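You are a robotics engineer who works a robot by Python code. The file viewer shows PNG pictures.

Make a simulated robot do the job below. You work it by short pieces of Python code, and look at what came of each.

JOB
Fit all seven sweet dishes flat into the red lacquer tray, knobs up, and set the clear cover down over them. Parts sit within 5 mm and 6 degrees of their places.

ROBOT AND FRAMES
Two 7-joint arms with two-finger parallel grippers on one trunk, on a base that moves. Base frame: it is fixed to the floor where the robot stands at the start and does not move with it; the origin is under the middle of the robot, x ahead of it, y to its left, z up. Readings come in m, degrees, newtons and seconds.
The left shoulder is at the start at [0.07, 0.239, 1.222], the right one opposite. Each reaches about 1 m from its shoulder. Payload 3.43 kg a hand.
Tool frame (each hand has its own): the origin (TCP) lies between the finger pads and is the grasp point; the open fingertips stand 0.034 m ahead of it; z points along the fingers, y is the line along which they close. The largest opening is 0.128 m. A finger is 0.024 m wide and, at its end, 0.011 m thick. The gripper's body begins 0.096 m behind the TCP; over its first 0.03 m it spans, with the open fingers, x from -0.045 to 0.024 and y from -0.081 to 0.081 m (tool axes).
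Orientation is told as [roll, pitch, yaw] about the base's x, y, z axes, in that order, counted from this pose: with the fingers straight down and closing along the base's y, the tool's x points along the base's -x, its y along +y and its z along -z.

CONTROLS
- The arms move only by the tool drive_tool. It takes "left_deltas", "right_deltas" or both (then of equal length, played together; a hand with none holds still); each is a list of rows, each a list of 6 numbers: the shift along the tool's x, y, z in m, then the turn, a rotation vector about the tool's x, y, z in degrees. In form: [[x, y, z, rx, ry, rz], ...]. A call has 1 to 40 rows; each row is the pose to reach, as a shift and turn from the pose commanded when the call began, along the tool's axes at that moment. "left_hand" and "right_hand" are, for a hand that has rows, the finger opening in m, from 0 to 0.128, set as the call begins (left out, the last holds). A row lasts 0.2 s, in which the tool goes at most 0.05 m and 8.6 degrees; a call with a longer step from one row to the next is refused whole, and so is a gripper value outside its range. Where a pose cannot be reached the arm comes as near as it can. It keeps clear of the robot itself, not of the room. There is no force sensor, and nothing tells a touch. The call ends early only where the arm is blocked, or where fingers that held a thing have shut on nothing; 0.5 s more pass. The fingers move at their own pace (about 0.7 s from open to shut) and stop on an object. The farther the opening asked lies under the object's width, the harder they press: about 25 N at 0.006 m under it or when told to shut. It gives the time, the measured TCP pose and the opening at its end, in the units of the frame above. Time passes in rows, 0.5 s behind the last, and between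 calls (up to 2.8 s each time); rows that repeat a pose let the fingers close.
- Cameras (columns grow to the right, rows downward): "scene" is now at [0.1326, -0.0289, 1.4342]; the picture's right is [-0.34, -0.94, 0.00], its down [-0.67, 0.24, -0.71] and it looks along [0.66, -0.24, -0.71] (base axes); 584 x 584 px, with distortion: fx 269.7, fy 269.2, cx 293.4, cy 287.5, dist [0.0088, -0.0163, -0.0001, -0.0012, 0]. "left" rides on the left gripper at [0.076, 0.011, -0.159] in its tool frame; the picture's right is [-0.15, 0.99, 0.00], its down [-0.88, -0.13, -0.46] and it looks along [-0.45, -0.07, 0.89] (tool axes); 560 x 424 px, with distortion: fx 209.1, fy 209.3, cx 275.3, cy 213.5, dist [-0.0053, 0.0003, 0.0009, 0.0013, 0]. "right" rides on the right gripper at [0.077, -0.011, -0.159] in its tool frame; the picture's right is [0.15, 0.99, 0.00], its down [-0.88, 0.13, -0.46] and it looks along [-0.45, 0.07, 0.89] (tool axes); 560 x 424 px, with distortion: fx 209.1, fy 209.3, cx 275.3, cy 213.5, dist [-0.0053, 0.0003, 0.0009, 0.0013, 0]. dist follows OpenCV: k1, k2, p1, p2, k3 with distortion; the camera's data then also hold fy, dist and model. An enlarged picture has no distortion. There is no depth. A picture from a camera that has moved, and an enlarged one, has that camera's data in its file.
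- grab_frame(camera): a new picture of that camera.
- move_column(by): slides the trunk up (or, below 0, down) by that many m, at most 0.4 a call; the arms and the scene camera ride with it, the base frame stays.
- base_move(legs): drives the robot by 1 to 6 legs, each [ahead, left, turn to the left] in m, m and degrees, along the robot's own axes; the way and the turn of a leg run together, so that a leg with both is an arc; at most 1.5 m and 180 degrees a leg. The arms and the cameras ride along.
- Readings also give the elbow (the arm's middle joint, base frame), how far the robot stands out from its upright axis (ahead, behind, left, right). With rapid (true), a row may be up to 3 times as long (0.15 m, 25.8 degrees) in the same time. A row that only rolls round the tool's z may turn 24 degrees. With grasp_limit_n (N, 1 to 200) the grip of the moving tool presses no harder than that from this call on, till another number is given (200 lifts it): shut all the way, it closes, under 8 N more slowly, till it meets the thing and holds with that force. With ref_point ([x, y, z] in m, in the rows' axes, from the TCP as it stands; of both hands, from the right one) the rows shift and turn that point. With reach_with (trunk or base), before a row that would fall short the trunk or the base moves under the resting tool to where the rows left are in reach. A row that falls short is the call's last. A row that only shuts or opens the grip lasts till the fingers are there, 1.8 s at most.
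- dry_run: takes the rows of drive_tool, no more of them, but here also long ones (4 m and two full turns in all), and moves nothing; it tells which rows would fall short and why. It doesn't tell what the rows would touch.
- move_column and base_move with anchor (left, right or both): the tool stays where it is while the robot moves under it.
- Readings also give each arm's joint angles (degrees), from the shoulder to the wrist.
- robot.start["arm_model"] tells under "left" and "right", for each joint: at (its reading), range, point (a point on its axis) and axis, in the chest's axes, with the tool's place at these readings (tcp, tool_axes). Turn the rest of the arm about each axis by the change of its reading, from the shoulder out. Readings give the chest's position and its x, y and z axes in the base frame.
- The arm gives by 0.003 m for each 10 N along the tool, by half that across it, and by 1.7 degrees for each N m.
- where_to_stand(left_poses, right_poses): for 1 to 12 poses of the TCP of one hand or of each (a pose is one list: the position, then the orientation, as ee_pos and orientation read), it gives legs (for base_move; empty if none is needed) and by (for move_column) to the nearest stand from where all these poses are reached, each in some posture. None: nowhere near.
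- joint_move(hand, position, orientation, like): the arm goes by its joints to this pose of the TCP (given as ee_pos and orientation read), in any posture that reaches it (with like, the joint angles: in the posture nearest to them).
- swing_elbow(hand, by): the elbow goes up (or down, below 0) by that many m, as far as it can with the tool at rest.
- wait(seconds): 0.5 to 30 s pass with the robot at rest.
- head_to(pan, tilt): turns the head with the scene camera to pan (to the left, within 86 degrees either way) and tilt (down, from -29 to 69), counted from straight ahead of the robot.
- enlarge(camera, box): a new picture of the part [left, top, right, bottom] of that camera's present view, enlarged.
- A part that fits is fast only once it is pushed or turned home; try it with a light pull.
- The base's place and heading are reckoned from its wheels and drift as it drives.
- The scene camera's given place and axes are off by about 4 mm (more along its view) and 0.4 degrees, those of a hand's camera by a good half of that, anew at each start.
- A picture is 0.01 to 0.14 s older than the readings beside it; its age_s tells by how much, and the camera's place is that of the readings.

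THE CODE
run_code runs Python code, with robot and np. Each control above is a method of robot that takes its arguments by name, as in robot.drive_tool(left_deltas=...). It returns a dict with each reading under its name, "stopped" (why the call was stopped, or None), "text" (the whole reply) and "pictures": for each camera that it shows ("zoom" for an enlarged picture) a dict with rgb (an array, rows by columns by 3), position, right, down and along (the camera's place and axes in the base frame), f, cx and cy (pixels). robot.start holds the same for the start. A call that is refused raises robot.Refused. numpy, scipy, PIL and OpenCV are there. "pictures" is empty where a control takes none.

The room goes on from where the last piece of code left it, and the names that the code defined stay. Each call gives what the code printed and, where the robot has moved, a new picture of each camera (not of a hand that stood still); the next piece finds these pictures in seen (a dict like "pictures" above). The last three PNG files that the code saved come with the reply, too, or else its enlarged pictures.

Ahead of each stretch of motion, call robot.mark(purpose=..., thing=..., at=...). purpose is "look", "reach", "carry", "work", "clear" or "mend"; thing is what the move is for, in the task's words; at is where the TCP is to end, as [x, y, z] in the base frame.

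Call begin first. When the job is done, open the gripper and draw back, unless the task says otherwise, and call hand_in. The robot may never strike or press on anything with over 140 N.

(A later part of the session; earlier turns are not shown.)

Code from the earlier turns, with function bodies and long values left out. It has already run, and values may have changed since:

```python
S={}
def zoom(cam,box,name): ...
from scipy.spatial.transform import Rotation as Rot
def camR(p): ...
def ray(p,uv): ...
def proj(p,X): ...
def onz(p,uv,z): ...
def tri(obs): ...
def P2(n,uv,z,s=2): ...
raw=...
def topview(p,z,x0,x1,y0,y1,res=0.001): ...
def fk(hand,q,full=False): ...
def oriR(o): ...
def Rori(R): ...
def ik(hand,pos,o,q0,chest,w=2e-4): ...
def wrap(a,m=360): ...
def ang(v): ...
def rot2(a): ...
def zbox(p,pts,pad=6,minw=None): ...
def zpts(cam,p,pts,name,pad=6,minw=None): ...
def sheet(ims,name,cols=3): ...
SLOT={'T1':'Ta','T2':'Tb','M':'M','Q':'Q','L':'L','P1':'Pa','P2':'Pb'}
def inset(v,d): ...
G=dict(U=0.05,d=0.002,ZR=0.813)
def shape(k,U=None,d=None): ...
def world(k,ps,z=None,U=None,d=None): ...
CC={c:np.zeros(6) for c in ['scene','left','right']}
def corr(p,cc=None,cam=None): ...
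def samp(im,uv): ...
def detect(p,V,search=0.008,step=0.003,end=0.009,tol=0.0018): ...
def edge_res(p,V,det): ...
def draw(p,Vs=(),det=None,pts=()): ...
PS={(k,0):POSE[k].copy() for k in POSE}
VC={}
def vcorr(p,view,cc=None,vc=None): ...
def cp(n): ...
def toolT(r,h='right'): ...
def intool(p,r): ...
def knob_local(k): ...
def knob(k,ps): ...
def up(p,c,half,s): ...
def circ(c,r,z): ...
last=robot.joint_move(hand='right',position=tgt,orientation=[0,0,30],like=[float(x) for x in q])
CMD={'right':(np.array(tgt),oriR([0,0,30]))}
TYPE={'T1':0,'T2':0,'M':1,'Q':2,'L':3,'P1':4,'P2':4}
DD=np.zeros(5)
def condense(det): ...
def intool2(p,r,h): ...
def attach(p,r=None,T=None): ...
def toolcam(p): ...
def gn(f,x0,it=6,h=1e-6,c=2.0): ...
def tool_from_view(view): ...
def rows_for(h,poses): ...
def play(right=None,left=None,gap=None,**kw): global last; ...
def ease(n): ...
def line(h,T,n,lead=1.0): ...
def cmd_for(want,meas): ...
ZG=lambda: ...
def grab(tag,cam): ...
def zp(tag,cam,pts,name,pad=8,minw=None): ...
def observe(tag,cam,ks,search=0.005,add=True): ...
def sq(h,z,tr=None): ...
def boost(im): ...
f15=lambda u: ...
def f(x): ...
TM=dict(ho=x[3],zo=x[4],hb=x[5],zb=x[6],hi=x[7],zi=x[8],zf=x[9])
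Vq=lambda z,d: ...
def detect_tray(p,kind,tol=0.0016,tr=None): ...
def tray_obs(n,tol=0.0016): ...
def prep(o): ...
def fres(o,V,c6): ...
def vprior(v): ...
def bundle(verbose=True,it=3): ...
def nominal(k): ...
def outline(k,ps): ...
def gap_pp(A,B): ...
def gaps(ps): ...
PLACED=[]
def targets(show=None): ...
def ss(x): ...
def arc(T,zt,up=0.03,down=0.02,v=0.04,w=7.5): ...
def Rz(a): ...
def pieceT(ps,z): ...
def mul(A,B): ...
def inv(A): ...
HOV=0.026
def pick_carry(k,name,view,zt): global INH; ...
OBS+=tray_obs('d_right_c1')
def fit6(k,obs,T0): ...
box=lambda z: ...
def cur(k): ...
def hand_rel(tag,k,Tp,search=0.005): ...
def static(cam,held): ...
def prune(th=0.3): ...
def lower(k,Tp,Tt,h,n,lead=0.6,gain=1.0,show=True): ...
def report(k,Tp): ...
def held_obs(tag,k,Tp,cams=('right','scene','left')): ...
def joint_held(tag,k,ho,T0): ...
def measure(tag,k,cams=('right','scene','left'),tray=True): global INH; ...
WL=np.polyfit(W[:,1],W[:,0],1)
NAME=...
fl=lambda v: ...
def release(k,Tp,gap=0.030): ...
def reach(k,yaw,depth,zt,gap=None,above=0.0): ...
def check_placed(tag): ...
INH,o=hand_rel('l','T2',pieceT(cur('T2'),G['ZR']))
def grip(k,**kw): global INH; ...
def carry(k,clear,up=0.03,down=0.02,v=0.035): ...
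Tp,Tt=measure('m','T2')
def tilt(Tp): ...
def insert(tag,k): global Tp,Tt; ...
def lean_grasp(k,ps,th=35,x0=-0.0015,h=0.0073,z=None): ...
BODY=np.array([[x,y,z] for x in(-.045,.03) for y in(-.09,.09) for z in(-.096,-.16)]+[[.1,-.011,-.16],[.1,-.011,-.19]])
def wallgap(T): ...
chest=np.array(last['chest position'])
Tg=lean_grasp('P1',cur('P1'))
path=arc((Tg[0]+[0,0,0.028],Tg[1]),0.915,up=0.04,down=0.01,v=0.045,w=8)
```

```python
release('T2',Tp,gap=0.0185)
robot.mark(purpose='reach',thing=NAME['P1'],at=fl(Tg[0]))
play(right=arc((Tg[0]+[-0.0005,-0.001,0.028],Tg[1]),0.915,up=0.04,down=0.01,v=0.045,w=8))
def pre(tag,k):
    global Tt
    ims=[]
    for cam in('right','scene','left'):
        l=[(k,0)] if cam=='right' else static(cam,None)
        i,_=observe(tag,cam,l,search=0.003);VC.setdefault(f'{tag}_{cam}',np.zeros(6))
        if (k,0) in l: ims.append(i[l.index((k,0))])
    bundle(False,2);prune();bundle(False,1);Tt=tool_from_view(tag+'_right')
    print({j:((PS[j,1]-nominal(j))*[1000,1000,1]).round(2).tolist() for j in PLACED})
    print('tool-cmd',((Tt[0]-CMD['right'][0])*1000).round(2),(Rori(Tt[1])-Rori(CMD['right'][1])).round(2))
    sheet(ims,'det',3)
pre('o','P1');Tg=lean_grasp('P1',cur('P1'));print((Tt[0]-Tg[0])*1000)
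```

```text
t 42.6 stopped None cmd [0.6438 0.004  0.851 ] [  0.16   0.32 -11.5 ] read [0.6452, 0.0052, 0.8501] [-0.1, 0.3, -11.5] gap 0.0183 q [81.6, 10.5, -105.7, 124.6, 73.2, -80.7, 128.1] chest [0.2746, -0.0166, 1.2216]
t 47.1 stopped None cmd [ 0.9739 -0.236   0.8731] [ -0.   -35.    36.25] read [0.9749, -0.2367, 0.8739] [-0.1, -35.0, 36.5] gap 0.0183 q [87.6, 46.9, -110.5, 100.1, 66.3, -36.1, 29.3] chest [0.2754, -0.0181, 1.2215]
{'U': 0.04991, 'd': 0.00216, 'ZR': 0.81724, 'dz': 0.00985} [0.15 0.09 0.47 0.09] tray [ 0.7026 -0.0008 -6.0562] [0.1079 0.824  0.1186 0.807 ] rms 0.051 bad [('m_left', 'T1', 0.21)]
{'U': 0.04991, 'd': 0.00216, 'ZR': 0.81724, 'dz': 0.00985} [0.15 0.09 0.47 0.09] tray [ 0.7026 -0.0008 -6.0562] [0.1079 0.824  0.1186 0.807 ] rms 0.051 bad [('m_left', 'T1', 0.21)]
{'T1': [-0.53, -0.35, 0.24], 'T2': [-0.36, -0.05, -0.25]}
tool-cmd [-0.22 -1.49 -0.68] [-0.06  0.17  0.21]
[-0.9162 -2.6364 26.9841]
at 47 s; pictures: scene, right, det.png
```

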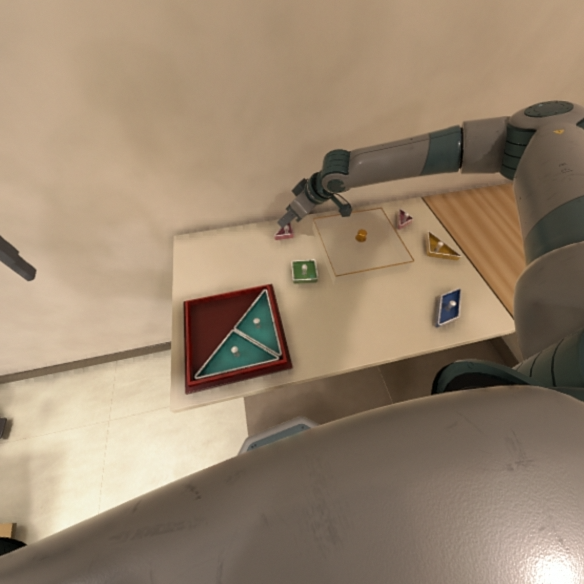

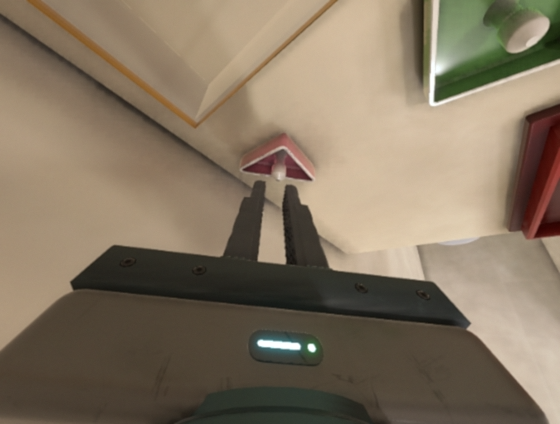

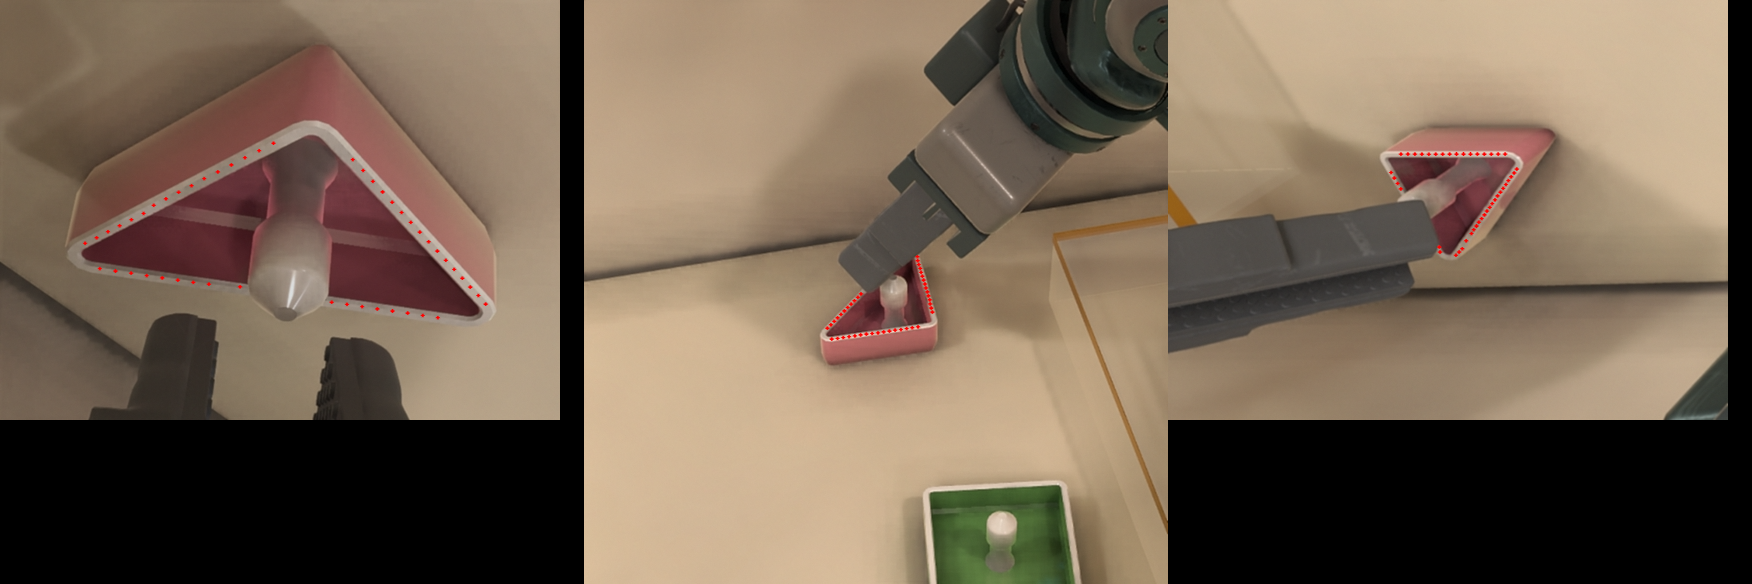

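```python
observe('o','right',['Q'],search=0.003);bundle(False,2);Tt=tool_from_view('o_right');Tg=lean_grasp('P1',cur('P1'));print((Tt[0]-Tg[0])*1000)
play(right=line('right',cmd_for(Tg,Tt),6,0.2))
def at_grasp(tag,k):
    global INH,Tp,Tt
    INH=mul(inv(toolT(last)),pieceT(cur(k),G['ZR']))
    Tp,Tt=measure(tag,k,('right','scene')+(('left',) if k in('P1','Q') else ()),tray=False);print('dish moved',((Tp[0]-np.r_[cur(k)[:2],G['ZR']])*1000).round(2))
at_grasp('p','P1');w=mul(inv(Tg),pieceT(cur('P1'),G['ZR']));print('wanted',(w[0]+w[1]@np.r_[knob_local('P1'),0])*1000)
```

```text
{'U': 0.04991, 'd': 0.00216, 'ZR': 0.81724, 'dz': 0.00985} [0.15 0.09 0.46 0.08] tray [ 0.7026 -0.0007 -6.0485] [0.1079 0.824  0.1186 0.807 ] rms 0.051 bad [('m_left', 'T1', 0.21)]
[-1.2936 -2.9822 27.4691]
t 48.6 stopped None cmd [ 0.9752 -0.233   0.8457] [  0.07 -35.2   36.08] read [0.9758, -0.2325, 0.8479] [0.2, -35.6, 35.8] gap 0.0183 q [84.8, 45.7, -111.0, 98.1, 63.0, -33.5, 31.7] chest [0.2747, -0.0182, 1.2211]
{'U': 0.04992, 'd': 0.00217, 'ZR': 0.81725, 'dz': 0.00988} [0.15 0.09 0.46 0.08] tray [ 0.7026 -0.0007 -6.0476] [0.1079 0.824  0.1186 0.8071] rms 0.052 bad [('m_left', 'T1', 0.22)]
held rms 0.048 sd [0.32 0.61 0.45] [0.43 0.61 0.31]
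dish [ 0.983  -0.2261  0.8164] [ 3.36 -0.45 38.72] tool-cmd [-0.31  0.3   0.98] [ 0.13 -0.29 -0.22] knob in tool [12.35  0.28 28.44]
dish moved [ 0.25  2.72 -0.89]
wanted [11.2272 -0.0152 26.6013]
at 49 s; pictures: scene, right, det.png
```

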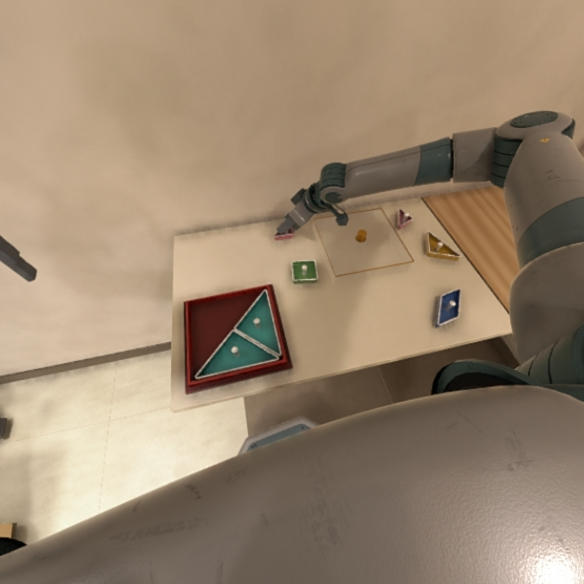

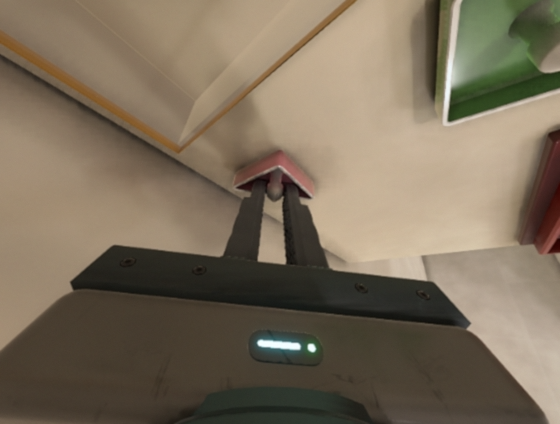

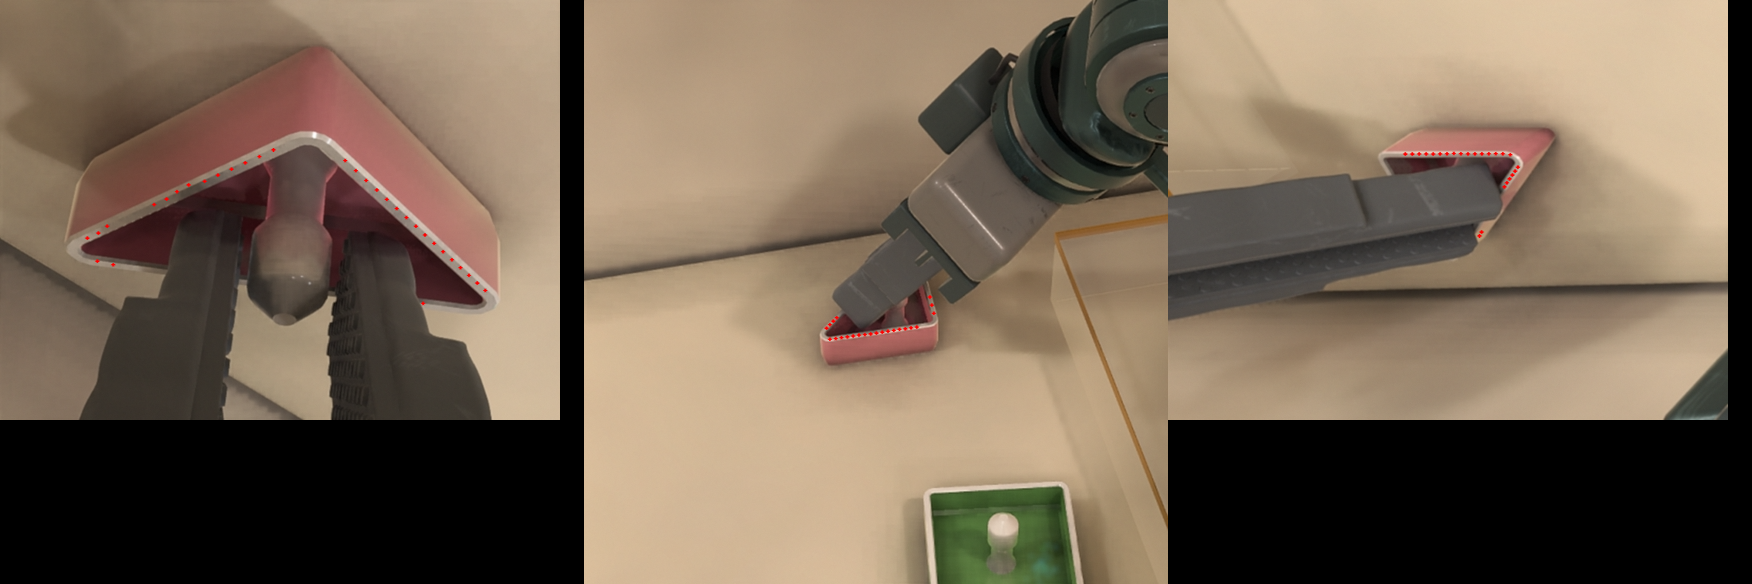

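```python
ims=[]
for cam in('scene','left'):
    p=cp(f'p_{cam}_P1h');c=proj(p,[*cur('P1')[:2],0.817])[0];ims.append(boost(draw(up(p,c,110,2.5),[world('P1',cur('P1'))])))
observe('p','right',['P1','Q'],search=0.002);bundle(False,2);prune();bundle(False,1);Tt=tool_from_view('p_right');Tg=lean_grasp('P1',cur('P1'))
print((Tt[0]-Tg[0])*1000,Rz(36.2).T@(Tt[0]-Tg[0])*1000,Rori(Tt[1]))
INH=mul(inv(Tt),pieceT(cur('P1'),G['ZR']));print([(INH[0]+INH[1]@np.r_[knob_local('P1'),z])*1000 for z in(0,.0025,.0135)])
c=knob('P1',cur('P1'))
ims.append(boost(draw(cp('p_right_P1'),[world('P1',cur('P1')),circ(c,.007,G['ZR']+.0025),circ(c,.007,G['ZR']+.0135)])))
sheet(ims,'det',3)
```

```text
{'U': 0.04993, 'd': 0.00217, 'ZR': 0.81764, 'dz': 0.00989} [0.14 0.09 0.44 0.08] tray [ 0.7025 -0.0006 -6.0206] [0.1079 0.8244 0.1186 0.8074] rms 0.052 bad [('m_left', 'T1', 0.22)]
{'U': 0.04993, 'd': 0.00217, 'ZR': 0.81764, 'dz': 0.00989} [0.14 0.09 0.44 0.08] tray [ 0.7025 -0.0006 -6.0206] [0.1079 0.8244 0.1186 0.8074] rms 0.052 bad [('m_left', 'T1', 0.22)]
[0.3534 1.0159 1.1665] [0.8851 0.6111 1.1665] [  0.2012 -35.4756  35.7786]
[array([12.8449, -0.6533, 26.9465]), array([11.394 , -0.6461, 24.9106]), array([ 5.0101, -0.6147, 15.9526])]
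at 49 s; pictures: det.png
```

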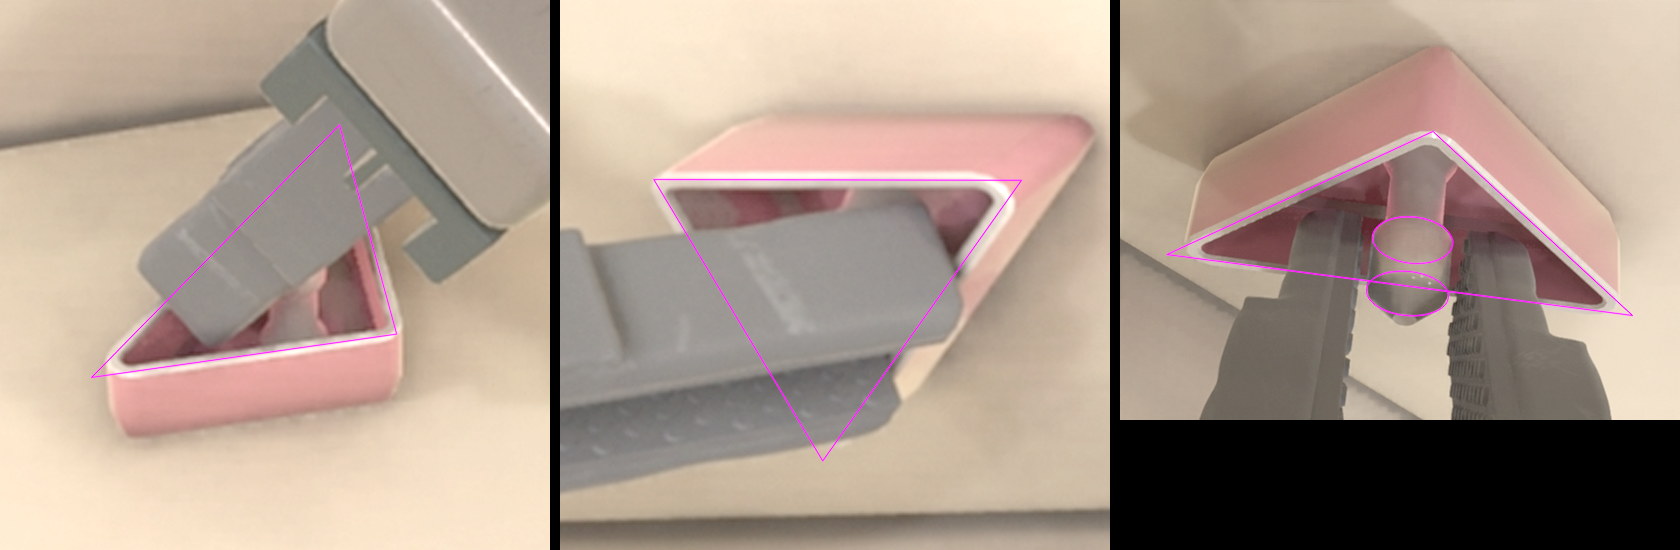

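```python
Tg=lean_grasp('P1',cur('P1'),x0=-0.0025,h=0.0078)
play(right=line('right',cmd_for(Tg,Tt),2))
def at_grasp(tag,k,extra=()):
    global INH,Tt
    ims,_=observe(tag,'right',[k,*extra],search=0.002);bundle(False,2);prune();bundle(False,1);Tt=tool_from_view(tag+'_right')
    INH=mul(inv(Tt),pieceT(cur(k),G['ZR']));print('knob head in tool',[((INH[0]+INH[1]@np.r_[knob_local(k),z])*1000).round(1) for z in(.0025,.0135)]);sheet(ims,'det',3)
    return INH[0]+INH[1]@np.r_[knob_local(k),.008]
kl=at_grasp('q','P1',['Q']);assert abs(kl[1])<0.0018
grip('P1')
BX=[215,130,335,221]
h0=robot.enlarge(camera='right',box=BX)['pictures']['zoom']
T=mul(pieceT(targets()['P1'],G['ZR']+G['dz']),inv(INH));robot.mark(purpose='carry',thing=NAME['P1'],at=fl(T[0]))
play(right=line('right',(CMD['right'][0]+[0,0,0.008],CMD['right'][1]),3))
h1=robot.enlarge(camera='right',box=BX)['pictures']['zoom']
def inhand_draw(h,k):
    h['cam']='right';V=np.c_[shape(k),np.zeros(len(shape(k)))]@INH[1].T+INH[0];return boost(draw(corr(toolcam(h)),[V]))
sheet([inhand_draw(h0,'P1'),inhand_draw(h1,'P1')],'det',2)
```

```text
t 49.3 stopped None cmd [ 0.9743 -0.2344  0.844 ] [ -0.13 -34.72  36.64] read [0.9758, -0.2328, 0.8479] [0.0, -35.3, 36.5] gap 0.0181 q [84.9, 45.7, -111.2, 97.9, 63.5, -33.3, 30.7] chest [0.2744, -0.018, 1.2211]
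{'U': 0.04993, 'd': 0.00217, 'ZR': 0.81794, 'dz': 0.00988} [0.14 0.09 0.42 0.08] tray [ 0.7024 -0.0005 -6.0041] [0.1079 0.8246 0.1186 0.8077] rms 0.051 bad [('m_left', 'T1', 0.22)]
{'U': 0.04993, 'd': 0.00217, 'ZR': 0.81794, 'dz': 0.00988} [0.14 0.09 0.42 0.08] tray [ 0.7024 -0.0005 -6.0041] [0.1079 0.8246 0.1186 0.8077] rms 0.051 bad [('m_left', 'T1', 0.22)]
knob head in tool [array([11.5, -0.4, 24.8]), array([ 5.1, -0.4, 15.8])]
t 50.3 stopped None cmd [ 0.9743 -0.2344  0.844 ] [ -0.13 -34.72  36.64] read [0.9757, -0.233, 0.8478] [-0.2, -35.4, 36.6] gap 0.0127 q [84.9, 45.7, -111.2, 98.0, 63.3, -33.3, 30.8] chest [0.2746, -0.018, 1.221]
t 51.9 stopped None cmd [ 0.9743 -0.2344  0.852 ] [ -0.13 -34.72  36.64] read [0.9749, -0.2346, 0.8515] [-0.3, -35.0, 36.7] gap 0.0128 q [85.5, 45.8, -111.1, 98.5, 63.8, -34.2, 30.6] chest [0.2754, -0.0181, 1.2221]
at 52 s; pictures: scene, right, det.png
```

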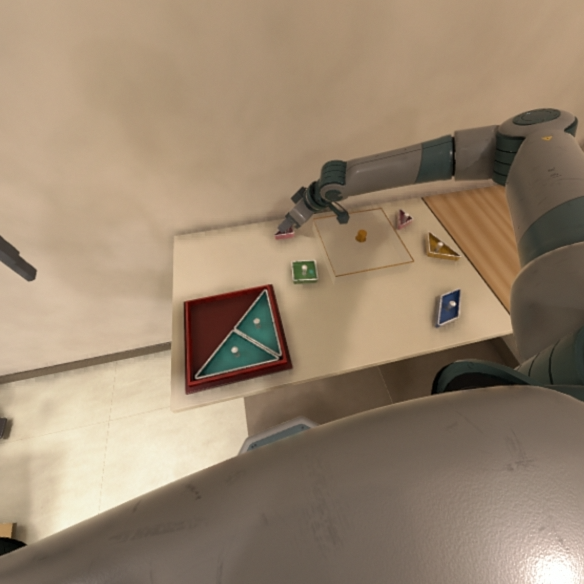

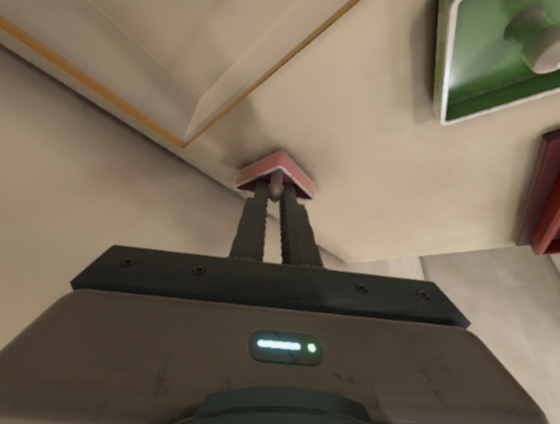

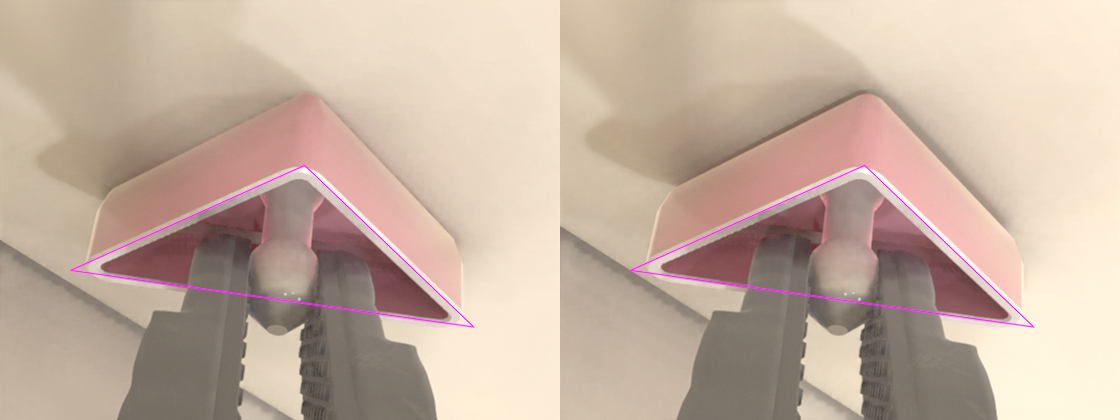

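```python
def joint_held(tag,k,ho,T0):
    views=sorted({o['view'] for o in ho}|{tag+'_right'});so=[o for o in OBS if o['view'] in views];sh=np.c_[shape(k,d=G['d']+DD[TYPE[k]]),np.zeros(len(shape(k)))]
    SV=[world(o['k'],PS[o['k'],o['st']],G['ZR']+(G['dz'] if o['st'] else 0),d=G['d']+DD[TYPE[o['k']]]) if o['k'] in SLOT else (sq(TM['ho'],TM['zo']) if o['k']=='to' else sq(TM['hb'],TM['zb'])) for o in so]
    def T(x): return T0[0]+x[:3],Rot.from_rotvec(x[3:6]).as_matrix()@T0[1]
    def f(x):
        t,R=T(x);vc={v:x[6+6*i:12+6*i] for i,v in enumerate(views)};V=sh@R.T+t
        VC[tag+'_right']=vc[tag+'_right'];D=mul(inv(INH0),mul(inv(tool_from_view(tag+'_right')),(t,R)))
        return np.concatenate([fres(o,V,CC[o['p']['cam']]+vc[o['view']]) for o in ho]+[fres(o,W,CC[o['p']['cam']]+vc[o['view']]) for o,W in zip(so,SV)]+[vc[v]/vprior(v) for v in views]+[D[0]/0.0004,Rot.from_matrix(D[1]).as_rotvec()/[.004,.004,.01]])
    x,sd=gn(f,np.r_[np.zeros(6),np.concatenate([VC[v] for v in views])],4,c=1.5)
    n=sum(len(o['cd']) for o in ho);print('held rms',round(np.sqrt((f(x)[:n]**2).mean())*.12,3),'sd',(sd[:3]*1000).round(2),np.degrees(sd[3:6]).round(2),'in-hand change (sigma)',f(x)[-6:].round(1))
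    for i,v in enumerate(views): VC[v]=x[6+6*i:12+6*i]
    return T(x)
INH0=INH
T=mul(pieceT(targets('P1')['P1'],G['ZR']+G['dz']),inv(INH))
play(right=arc((T[0]+[-0.0003,-0.0008,HOV],T[1]),T[0][2]+0.042,up=0.03,down=0.01,v=0.03,w=5))
Tp,Tt=measure('r','P1');report('P1',Tp)
```

```text
{'T1-P1': 1.63, 'Q-P1': 1.63, 'P1-far': 1.46}
t 57.2 stopped None cmd [ 0.7709 -0.0591  0.8832] [ -0.08 -35.26  -5.78] read [0.7715, -0.0579, 0.883] [-0.4, -35.1, -5.6] gap 0.0128 q [74.7, 18.4, -101.5, 130.4, 37.1, -104.4, 116.2] chest [0.2752, -0.018, 1.2219]
{'U': 0.04993, 'd': 0.00217, 'ZR': 0.81811, 'dz': 0.00991} [0.14 0.09 0.4  0.08] tray [ 0.7025 -0.0006 -6.0119] [0.1079 0.8248 0.1186 0.8079] rms 0.052 bad [('m_left', 'T1', 0.23)]
held rms 0.042 sd [0.23 0.16 0.24] [0.23 0.22 0.27] in-hand change (sigma) [ 0.7  0.2 -0.2 -0.1 -0.1 -0. ]
dish [ 0.7798 -0.0584  0.8537] [-0.45  0.18 -5.92] tool-cmd [-0.22  1.83 -0.02] [-0.51  0.2   0.4 ] knob in tool [12.73  0.09 27.06]
off mm [-0.44  0.87] deg 0.09 above seat 25.69 {'T1-P1': 1.91, 'P1-far': 1.93}
at 57 s; pictures: scene, right, det.png
```

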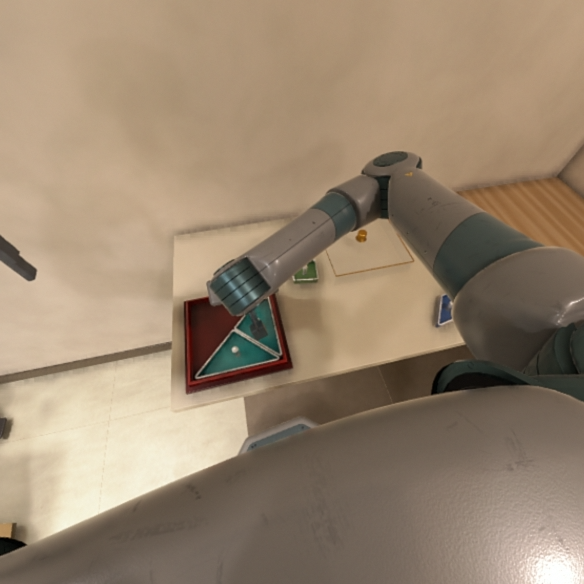

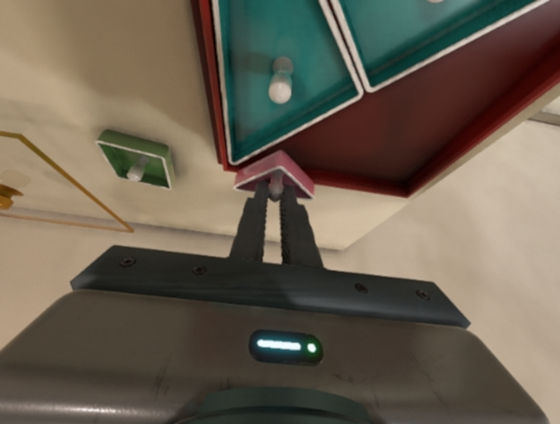

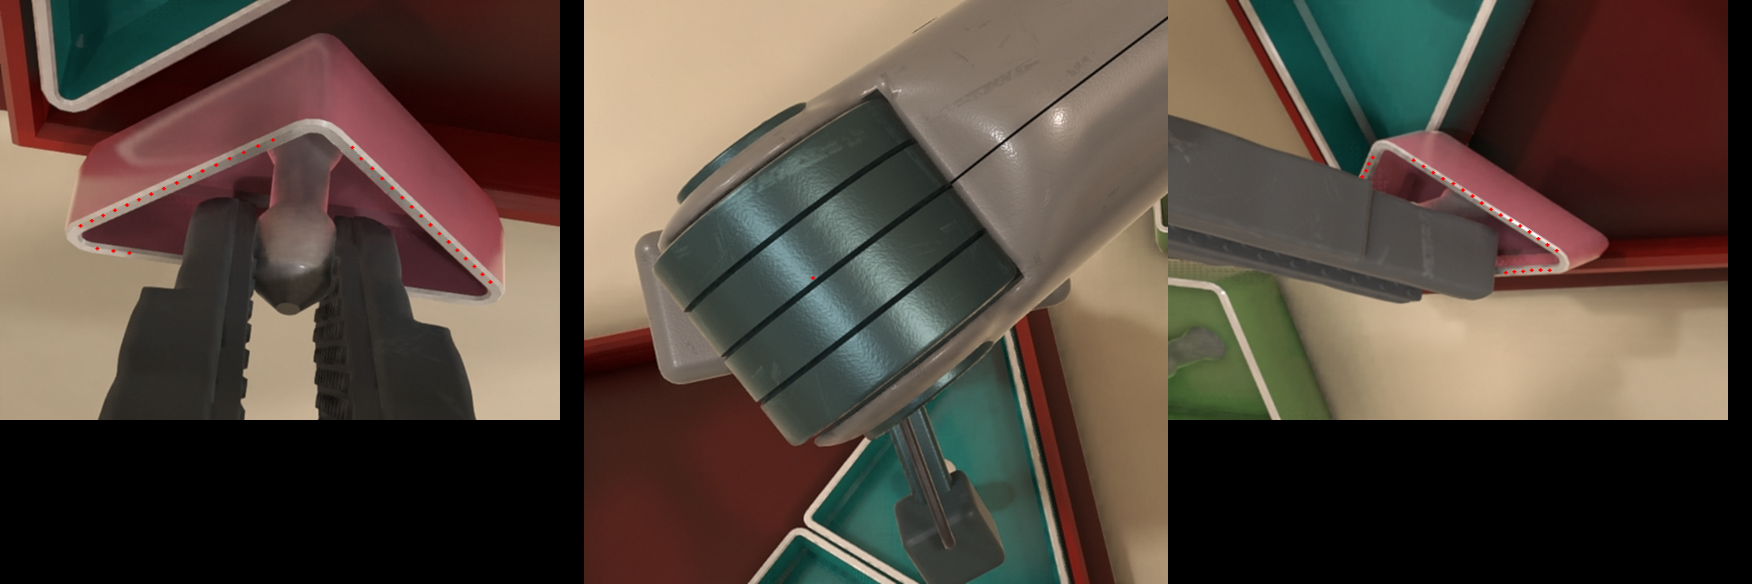

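```python
def insert(tag,k,g0=0.7):
    global Tp,Tt
    lower(k,Tp,Tt,0.004,6,lead=0.15,gain=g0)
    Tp,Tt=measure(tag+'1',k);report(k,Tp)
    assert Tp[0][2]-G['ZR']-G['dz']<0.0065 and tilt(Tp)<1.5,'caught'
    lower(k,Tp,Tt,-0.0005,2,lead=0.4,gain=0.8)
    Tp,Tt=measure(tag+'2',k);return report(k,Tp)
insert('s','P1')
```

```text
t 58.7 stopped None cmd [ 0.7711 -0.06    0.8615] [  0.31 -35.39  -6.06] read [0.7723, -0.0602, 0.8613] [0.1, -35.2, -5.9] gap 0.0128 q [73.2, 18.7, -103.7, 129.1, 34.1, -102.5, 116.5] chest [0.2749, -0.0173, 1.2198]
{'U': 0.04992, 'd': 0.00217, 'ZR': 0.81843, 'dz': 0.00992} [0.14 0.09 0.38 0.07] tray [ 0.7025 -0.0007 -6.0218] [0.1079 0.8251 0.1185 0.8082] rms 0.052 bad [('m_left', 'T1', 0.24), ('n2_left', 'T1', 0.2)]
held rms 0.032 sd [0.23 0.16 0.23] [0.24 0.22 0.26] in-hand change (sigma) [ 0.4  0.2 -0.  -0.1 -0.1  0. ]
dish [ 0.7802 -0.0593  0.8315] [-0.03  0.11 -5.88] tool-cmd [-0.    1.48 -0.59] [-0.39  0.25  0.39] knob in tool [12.78  0.1  26.97]
off mm [-0.01  0.19] deg 0.14 above seat 3.15 {'T1-P1': 1.85, 'P1-far': 1.41}
t 59.5 stopped None cmd [ 0.7711 -0.0601  0.8578] [  0.34 -35.47  -6.19] read [0.7721, -0.0584, 0.8581] [0.1, -35.2, -5.9] gap 0.0128 q [73.1, 18.7, -103.9, 128.7, 33.9, -102.1, 116.5] chest [0.2748, -0.0173, 1.2198]
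{'U': 0.04992, 'd': 0.00217, 'ZR': 0.81845, 'dz': 0.00993} [0.14 0.09 0.36 0.07] tray [ 0.7025 -0.0007 -6.0201] [0.1079 0.8251 0.1185 0.8082] rms 0.052 bad [('m_left', 'T1', 0.25), ('n2_left', 'T1', 0.2)]
held rms 0.039 sd [0.23 0.15 0.23] [0.22 0.22 0.27] in-hand change (sigma) [ 0.2  0.2  0.4 -0.1 -0.3  0.2]
dish [ 0.7809 -0.0593  0.8287] [ 0.    0.05 -5.81] tool-cmd [0.9  1.67 0.06] [-0.39  0.33  0.48] knob in tool [12.76  0.06 26.76]
off mm [0.73 0.23] deg 0.21 above seat 0.29 {'T1-P1': 2.45, 'P1-far': 0.63}
at 59 s; pictures: scene, right, det.png
```

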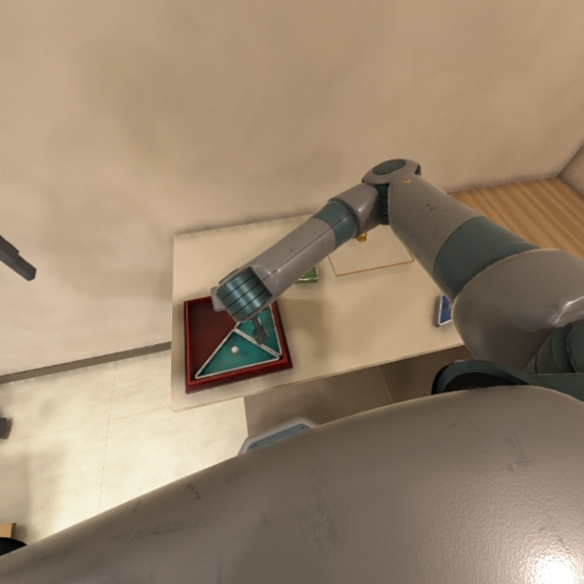

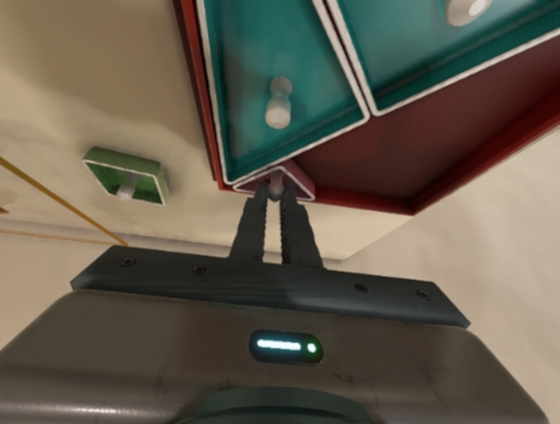

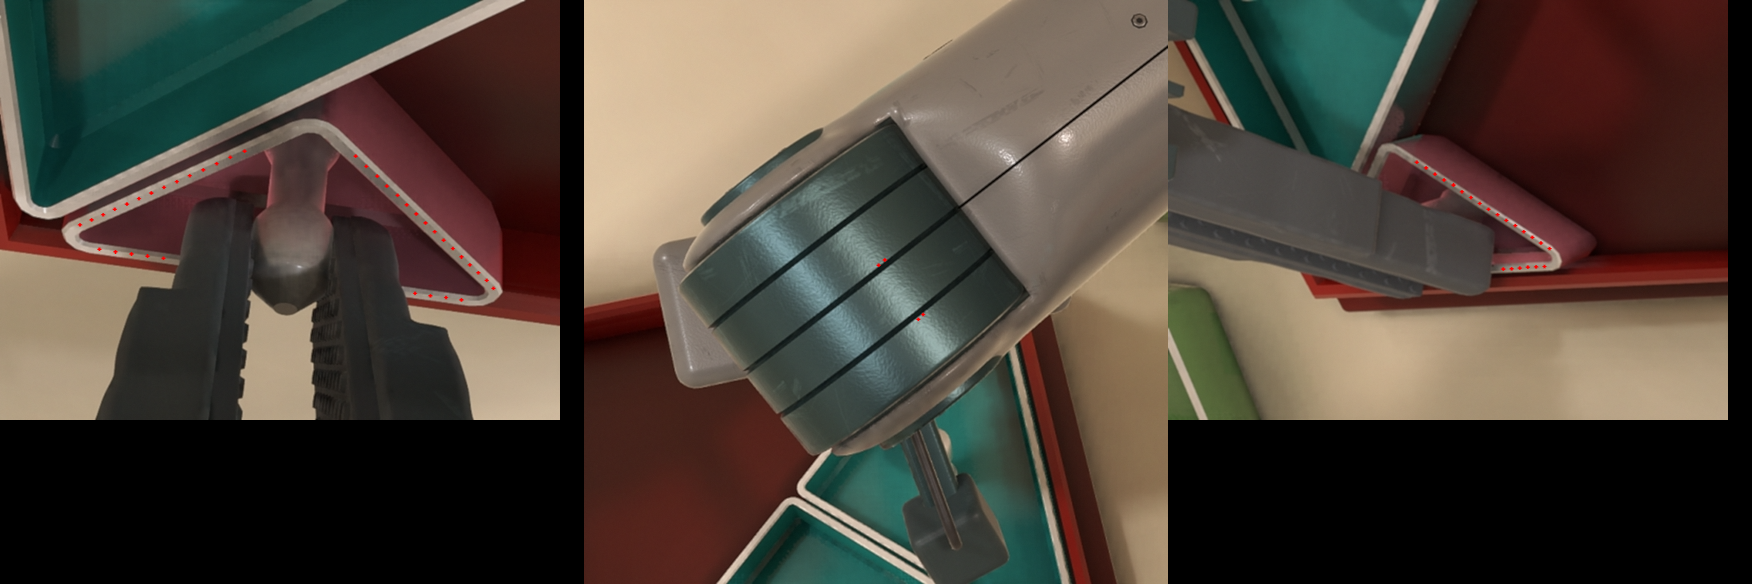

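```python
LG=dict(x0=-0.0002,h=0.0058)
Tg=lean_grasp('P2',cur('P2'),**LG);path=arc((Tg[0]+[0,0,0.028],Tg[1]),0.935,up=0.035,down=0.03,v=0.047,w=8)
print(len(path),min(wallgap(T)[0] for T in path));print(np.array([T[0]+T[1]@[.012,0,.034] for T in path]).round(3))
d=robot.dry_run(right_deltas=rows_for('right',path))['text'];print(d);assert 'every row' in d
release('P1',Tp,gap=0.018)
robot.mark(purpose='reach',thing=NAME['P2'],at=fl(Tg[0]))
play(right=path)
pre('t','P2');Tg=lean_grasp('P2',cur('P2'),**LG);print((Tt[0]-Tg[0])*1000)
```

```text
25 0.02904976160628714
[[ 0.781 -0.061  0.826]
 [ 0.781 -0.061  0.833]
 [ 0.781 -0.061  0.843]
 [ 0.782 -0.064  0.855]
 [ 0.784 -0.075  0.868]
 [ 0.789 -0.095  0.88 ]
 [ 0.795 -0.121  0.891]
 [ 0.803 -0.153  0.898]
 [ 0.812 -0.19   0.9  ]
 [ 0.821 -0.23   0.9  ]
 [ 0.831 -0.273  0.9  ]
 [ 0.841 -0.318  0.9  ]
 [ 0.852 -0.363  0.9  ]
 [ 0.862 -0.407  0.9  ]
 [ 0.871 -0.449  0.9  ]
 [ 0.88  -0.489  0.9  ]
 [ 0.888 -0.525  0.898]
 [ 0.895 -0.555  0.893]
 [ 0.9   -0.58   0.885]
 [ 0.904 -0.597  0.876]
 [ 0.906 -0.606  0.866]
 [ 0.906 -0.607  0.857]
 [ 0.906 -0.607  0.849]
 [ 0.906 -0.607  0.843]
 [ 0.906 -0.607  0.841]]
every row is in reach
t 60.0 stopped None cmd [ 0.7711 -0.0601  0.8578] [  0.34 -35.47  -6.19] read [0.7716, -0.0582, 0.858] [-0.1, -35.6, -5.8] gap 0.0176 q [73.0, 18.5, -104.1, 128.8, 33.5, -102.6, 116.6] chest [0.2748, -0.0173, 1.2198]
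t 66.2 stopped None cmd [ 0.9012 -0.6152  0.8762] [  0.   -35.    58.85] read [0.9024, -0.6139, 0.8762] [0.0, -35.1, 58.8] gap 0.0176 q [80.4, 68.8, -102.1, 60.7, 135.0, -61.0, -84.2] chest [0.2753, -0.0189, 1.2209]
{'U': 0.04989, 'd': 0.00217, 'ZR': 0.8187, 'dz': 0.00992} [0.14 0.09 0.34 0.07] tray [ 0.7024 -0.0007 -6.0232] [0.1078 0.8254 0.1185 0.8084] rms 0.052 bad [('m_left', 'T1', 0.25), ('n2_left', 'T1', 0.21)]
{'U': 0.04989, 'd': 0.00217, 'ZR': 0.8187, 'dz': 0.00992} [0.14 0.09 0.34 0.07] tray [ 0.7024 -0.0007 -6.0232] [0.1078 0.8254 0.1185 0.8084] rms 0.052 bad [('m_left', 'T1', 0.25), ('n2_left', 'T1', 0.21)]
{'T1': [-0.54, -0.27, 0.15], 'T2': [-0.38, -0.09, -0.25], 'P1': [0.35, -0.39, 0.12]}
tool-cmd [ 1.35  0.5  -0.55] [ 0.01 -0.01 -0.14]
[ 1.5609  0.1428 27.193 ]
at 66 s; pictures: scene, right, det.png
```

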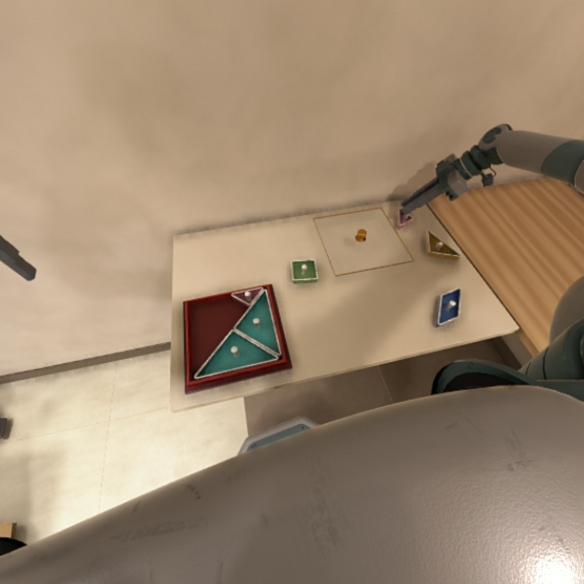

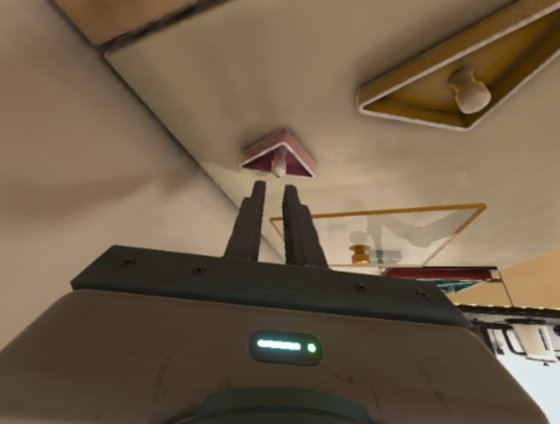

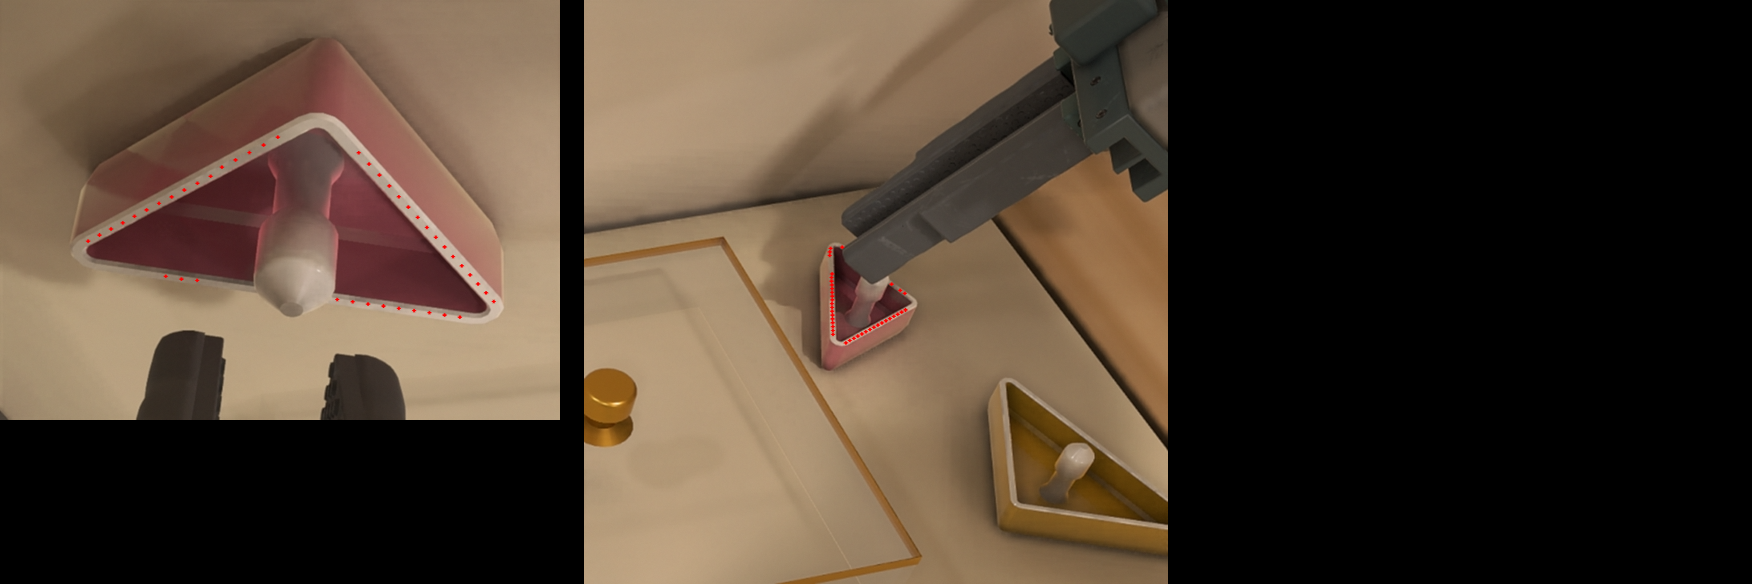

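```python
zp('t','right',[[0.855,-0.42,0.85]],'cknob');zp('t','right',np.array(raw['cover'])+[0,0.006,0.006],'cover')
observe('t','right',['M'],search=0.003);bundle(False,2);Tt=tool_from_view('t_right');Tg=lean_grasp('P2',cur('P2'),**LG);print((Tt[0]-Tg[0])*1000)
play(right=line('right',cmd_for(Tg,Tt),6,0.2))
kl=at_grasp('u','P2',['M']);assert abs(kl[1])<0.0018 and kl[0]<0.0092 and kl[2]<0.0222
grip('P2')
h0=robot.enlarge(camera='right',box=BX)['pictures']['zoom']
sheet([inhand_draw(h0,'P2'),S['t_right_cknob']['rgb'],S['t_right_cover']['rgb']],'det',3)
```

```text
{'U': 0.04989, 'd': 0.00217, 'ZR': 0.8187, 'dz': 0.00993} [0.14 0.09 0.34 0.07] tray [ 0.7024 -0.0007 -6.0221] [0.1078 0.8254 0.1185 0.8084] rms 0.052 bad [('m_left', 'T1', 0.25), ('n2_left', 'T1', 0.21)]
[ 1.4317 -0.1434 27.5287]
t 68.1 stopped None cmd [ 0.8998 -0.615   0.8487] [ -0.05 -35.02  59.03] read [0.9007, -0.614, 0.8485] [0.0, -35.1, 58.8] gap 0.0176 q [77.5, 67.4, -102.9, 58.6, 137.8, -59.0, -87.5] chest [0.2757, -0.0198, 1.2222]
{'U': 0.04988, 'd': 0.00217, 'ZR': 0.81875, 'dz': 0.00993} [0.14 0.09 0.33 0.07] tray [ 0.7024 -0.0007 -6.0241] [0.1078 0.8254 0.1184 0.8085] rms 0.052 bad [('m_left', 'T1', 0.25), ('n2_left', 'T1', 0.21)]
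{'U': 0.04988, 'd': 0.00217, 'ZR': 0.81875, 'dz': 0.00993} [0.14 0.09 0.33 0.07] tray [ 0.7024 -0.0007 -6.0241] [0.1078 0.8254 0.1184 0.8085] rms 0.052 bad [('m_left', 'T1', 0.25), ('n2_left', 'T1', 0.21)]
knob head in tool [array([11.1, -0.2, 25.6]), array([ 4.8, -0.2, 16.6])]
t 69.1 stopped None cmd [ 0.8998 -0.615   0.8487] [ -0.05 -35.02  59.03] read [0.9001, -0.6153, 0.8488] [0.0, -35.1, 58.8] gap 0.0127 q [77.3, 67.4, -102.8, 58.5, 137.9, -59.1, -87.6] chest [0.2754, -0.0197, 1.2222]
at 69 s; pictures: scene, right, det.png
```

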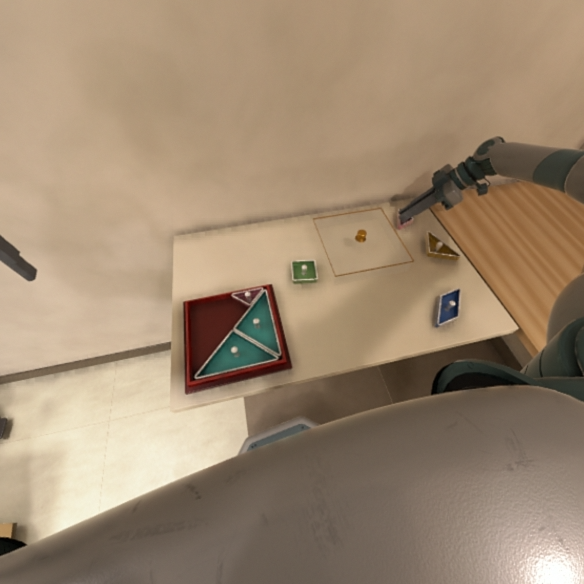

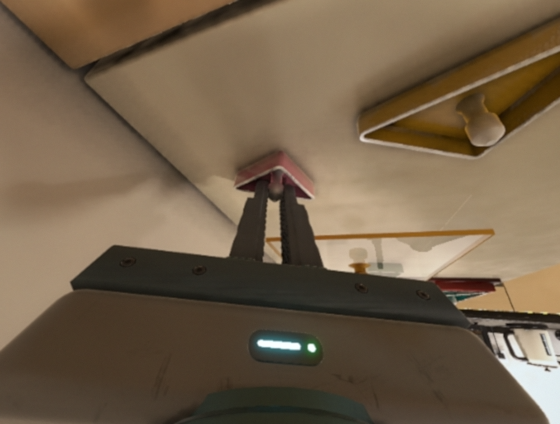

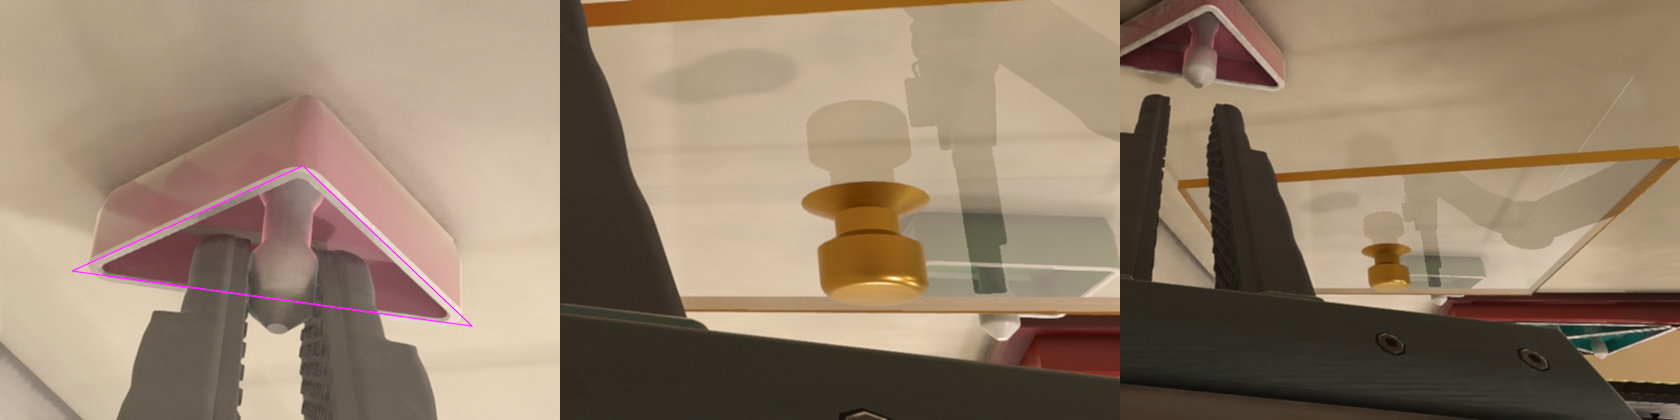

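```python
CK,e=tri([(cp('a_scene_cover'),(288,251)),(cp('a_right_cover'),(276,243)),(cp('a_left_cover'),(63,231))]);print(CK,e)
INH0=INH
T=mul(pieceT(targets('P2')['P2'],G['ZR']+G['dz']),inv(INH));robot.mark(purpose='carry',thing=NAME['P2'],at=fl(T[0]))
path=arc((T[0]+[-0.0005,-0.0012,HOV],T[1]),T[0][2]+CK[2]+0.02-0.809,up=0.055,down=0.03,v=0.04,w=5)
B=np.array([mul(p,INH)[0]-[0,0,0.0195] for p in path]);print(len(path));print(B.round(3)[::2])
assert all(b[2]>CK[2]+0.012 for b in B if np.linalg.norm(b[:2]-CK[:2])<0.08) and all(b[2]>0.855 for b in B if -0.58<b[1]<0.0)
play(right=path)
Tp,Tt=measure('v','P2');report('P2',Tp)
```

```text
[ 0.8488 -0.4137  0.8683] [0.3, 0.1, 0.3]
{'T1-P2': 2.3, 'T2-P2': 1.86, 'Q-P2': 1.69, 'L-P2': 1.51}
37
[[ 0.905 -0.607  0.801]
 [ 0.905 -0.607  0.811]
 [ 0.905 -0.607  0.828]
 [ 0.904 -0.605  0.847]
 [ 0.898 -0.585  0.866]
 [ 0.886 -0.546  0.881]
 [ 0.869 -0.492  0.888]
 [ 0.848 -0.426  0.888]
 [ 0.826 -0.353  0.888]
 [ 0.802 -0.277  0.888]
 [ 0.778 -0.202  0.888]
 [ 0.756 -0.13   0.888]
 [ 0.736 -0.068  0.887]
 [ 0.721 -0.017  0.88 ]
 [ 0.71   0.017  0.87 ]
 [ 0.706  0.031  0.858]
 [ 0.705  0.031  0.847]
 [ 0.705  0.031  0.838]
 [ 0.705  0.031  0.835]]
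t 77.5 stopped None cmd [0.7044 0.0217 0.8846] [ -0.02 -35.1   83.93] read [0.7056, 0.0226, 0.8835] [-0.1, -35.3, 83.8] gap 0.0127 q [81.4, 29.2, -106.8, 128.2, 55.7, -45.6, 25.5] chest [0.277, -0.0177, 1.2221]
{'U': 0.04987, 'd': 0.00216, 'ZR': 0.81883, 'dz': 0.00992} [0.13 0.08 0.31 0.06] tray [ 0.7024 -0.0005 -6.0422] [0.1078 0.8255 0.1185 0.8085] rms 0.052 bad [('m_left', 'T1', 0.25), ('n2_left', 'T1', 0.2)]
held rms 0.164 sd [0.13 0.09 0.09] [0.23 0.16 0.17] in-hand change (sigma) [-0.4  0.8 -0.2  1.1 -0.4 -0. ]
dish [0.7063 0.0323 0.8537] [ 0.49 -0.18 -6.22] tool-cmd [ 0.85  0.49 -0.89] [-0.11 -0.23 -0.11] knob in tool [12.37  0.16 27.96]
off mm [ 0.36 -0.29] deg -0.17 above seat 24.99 {'T1-P2': 2.33, 'T2-P2': 2.08}
at 78 s; pictures: scene, right, det.png
```

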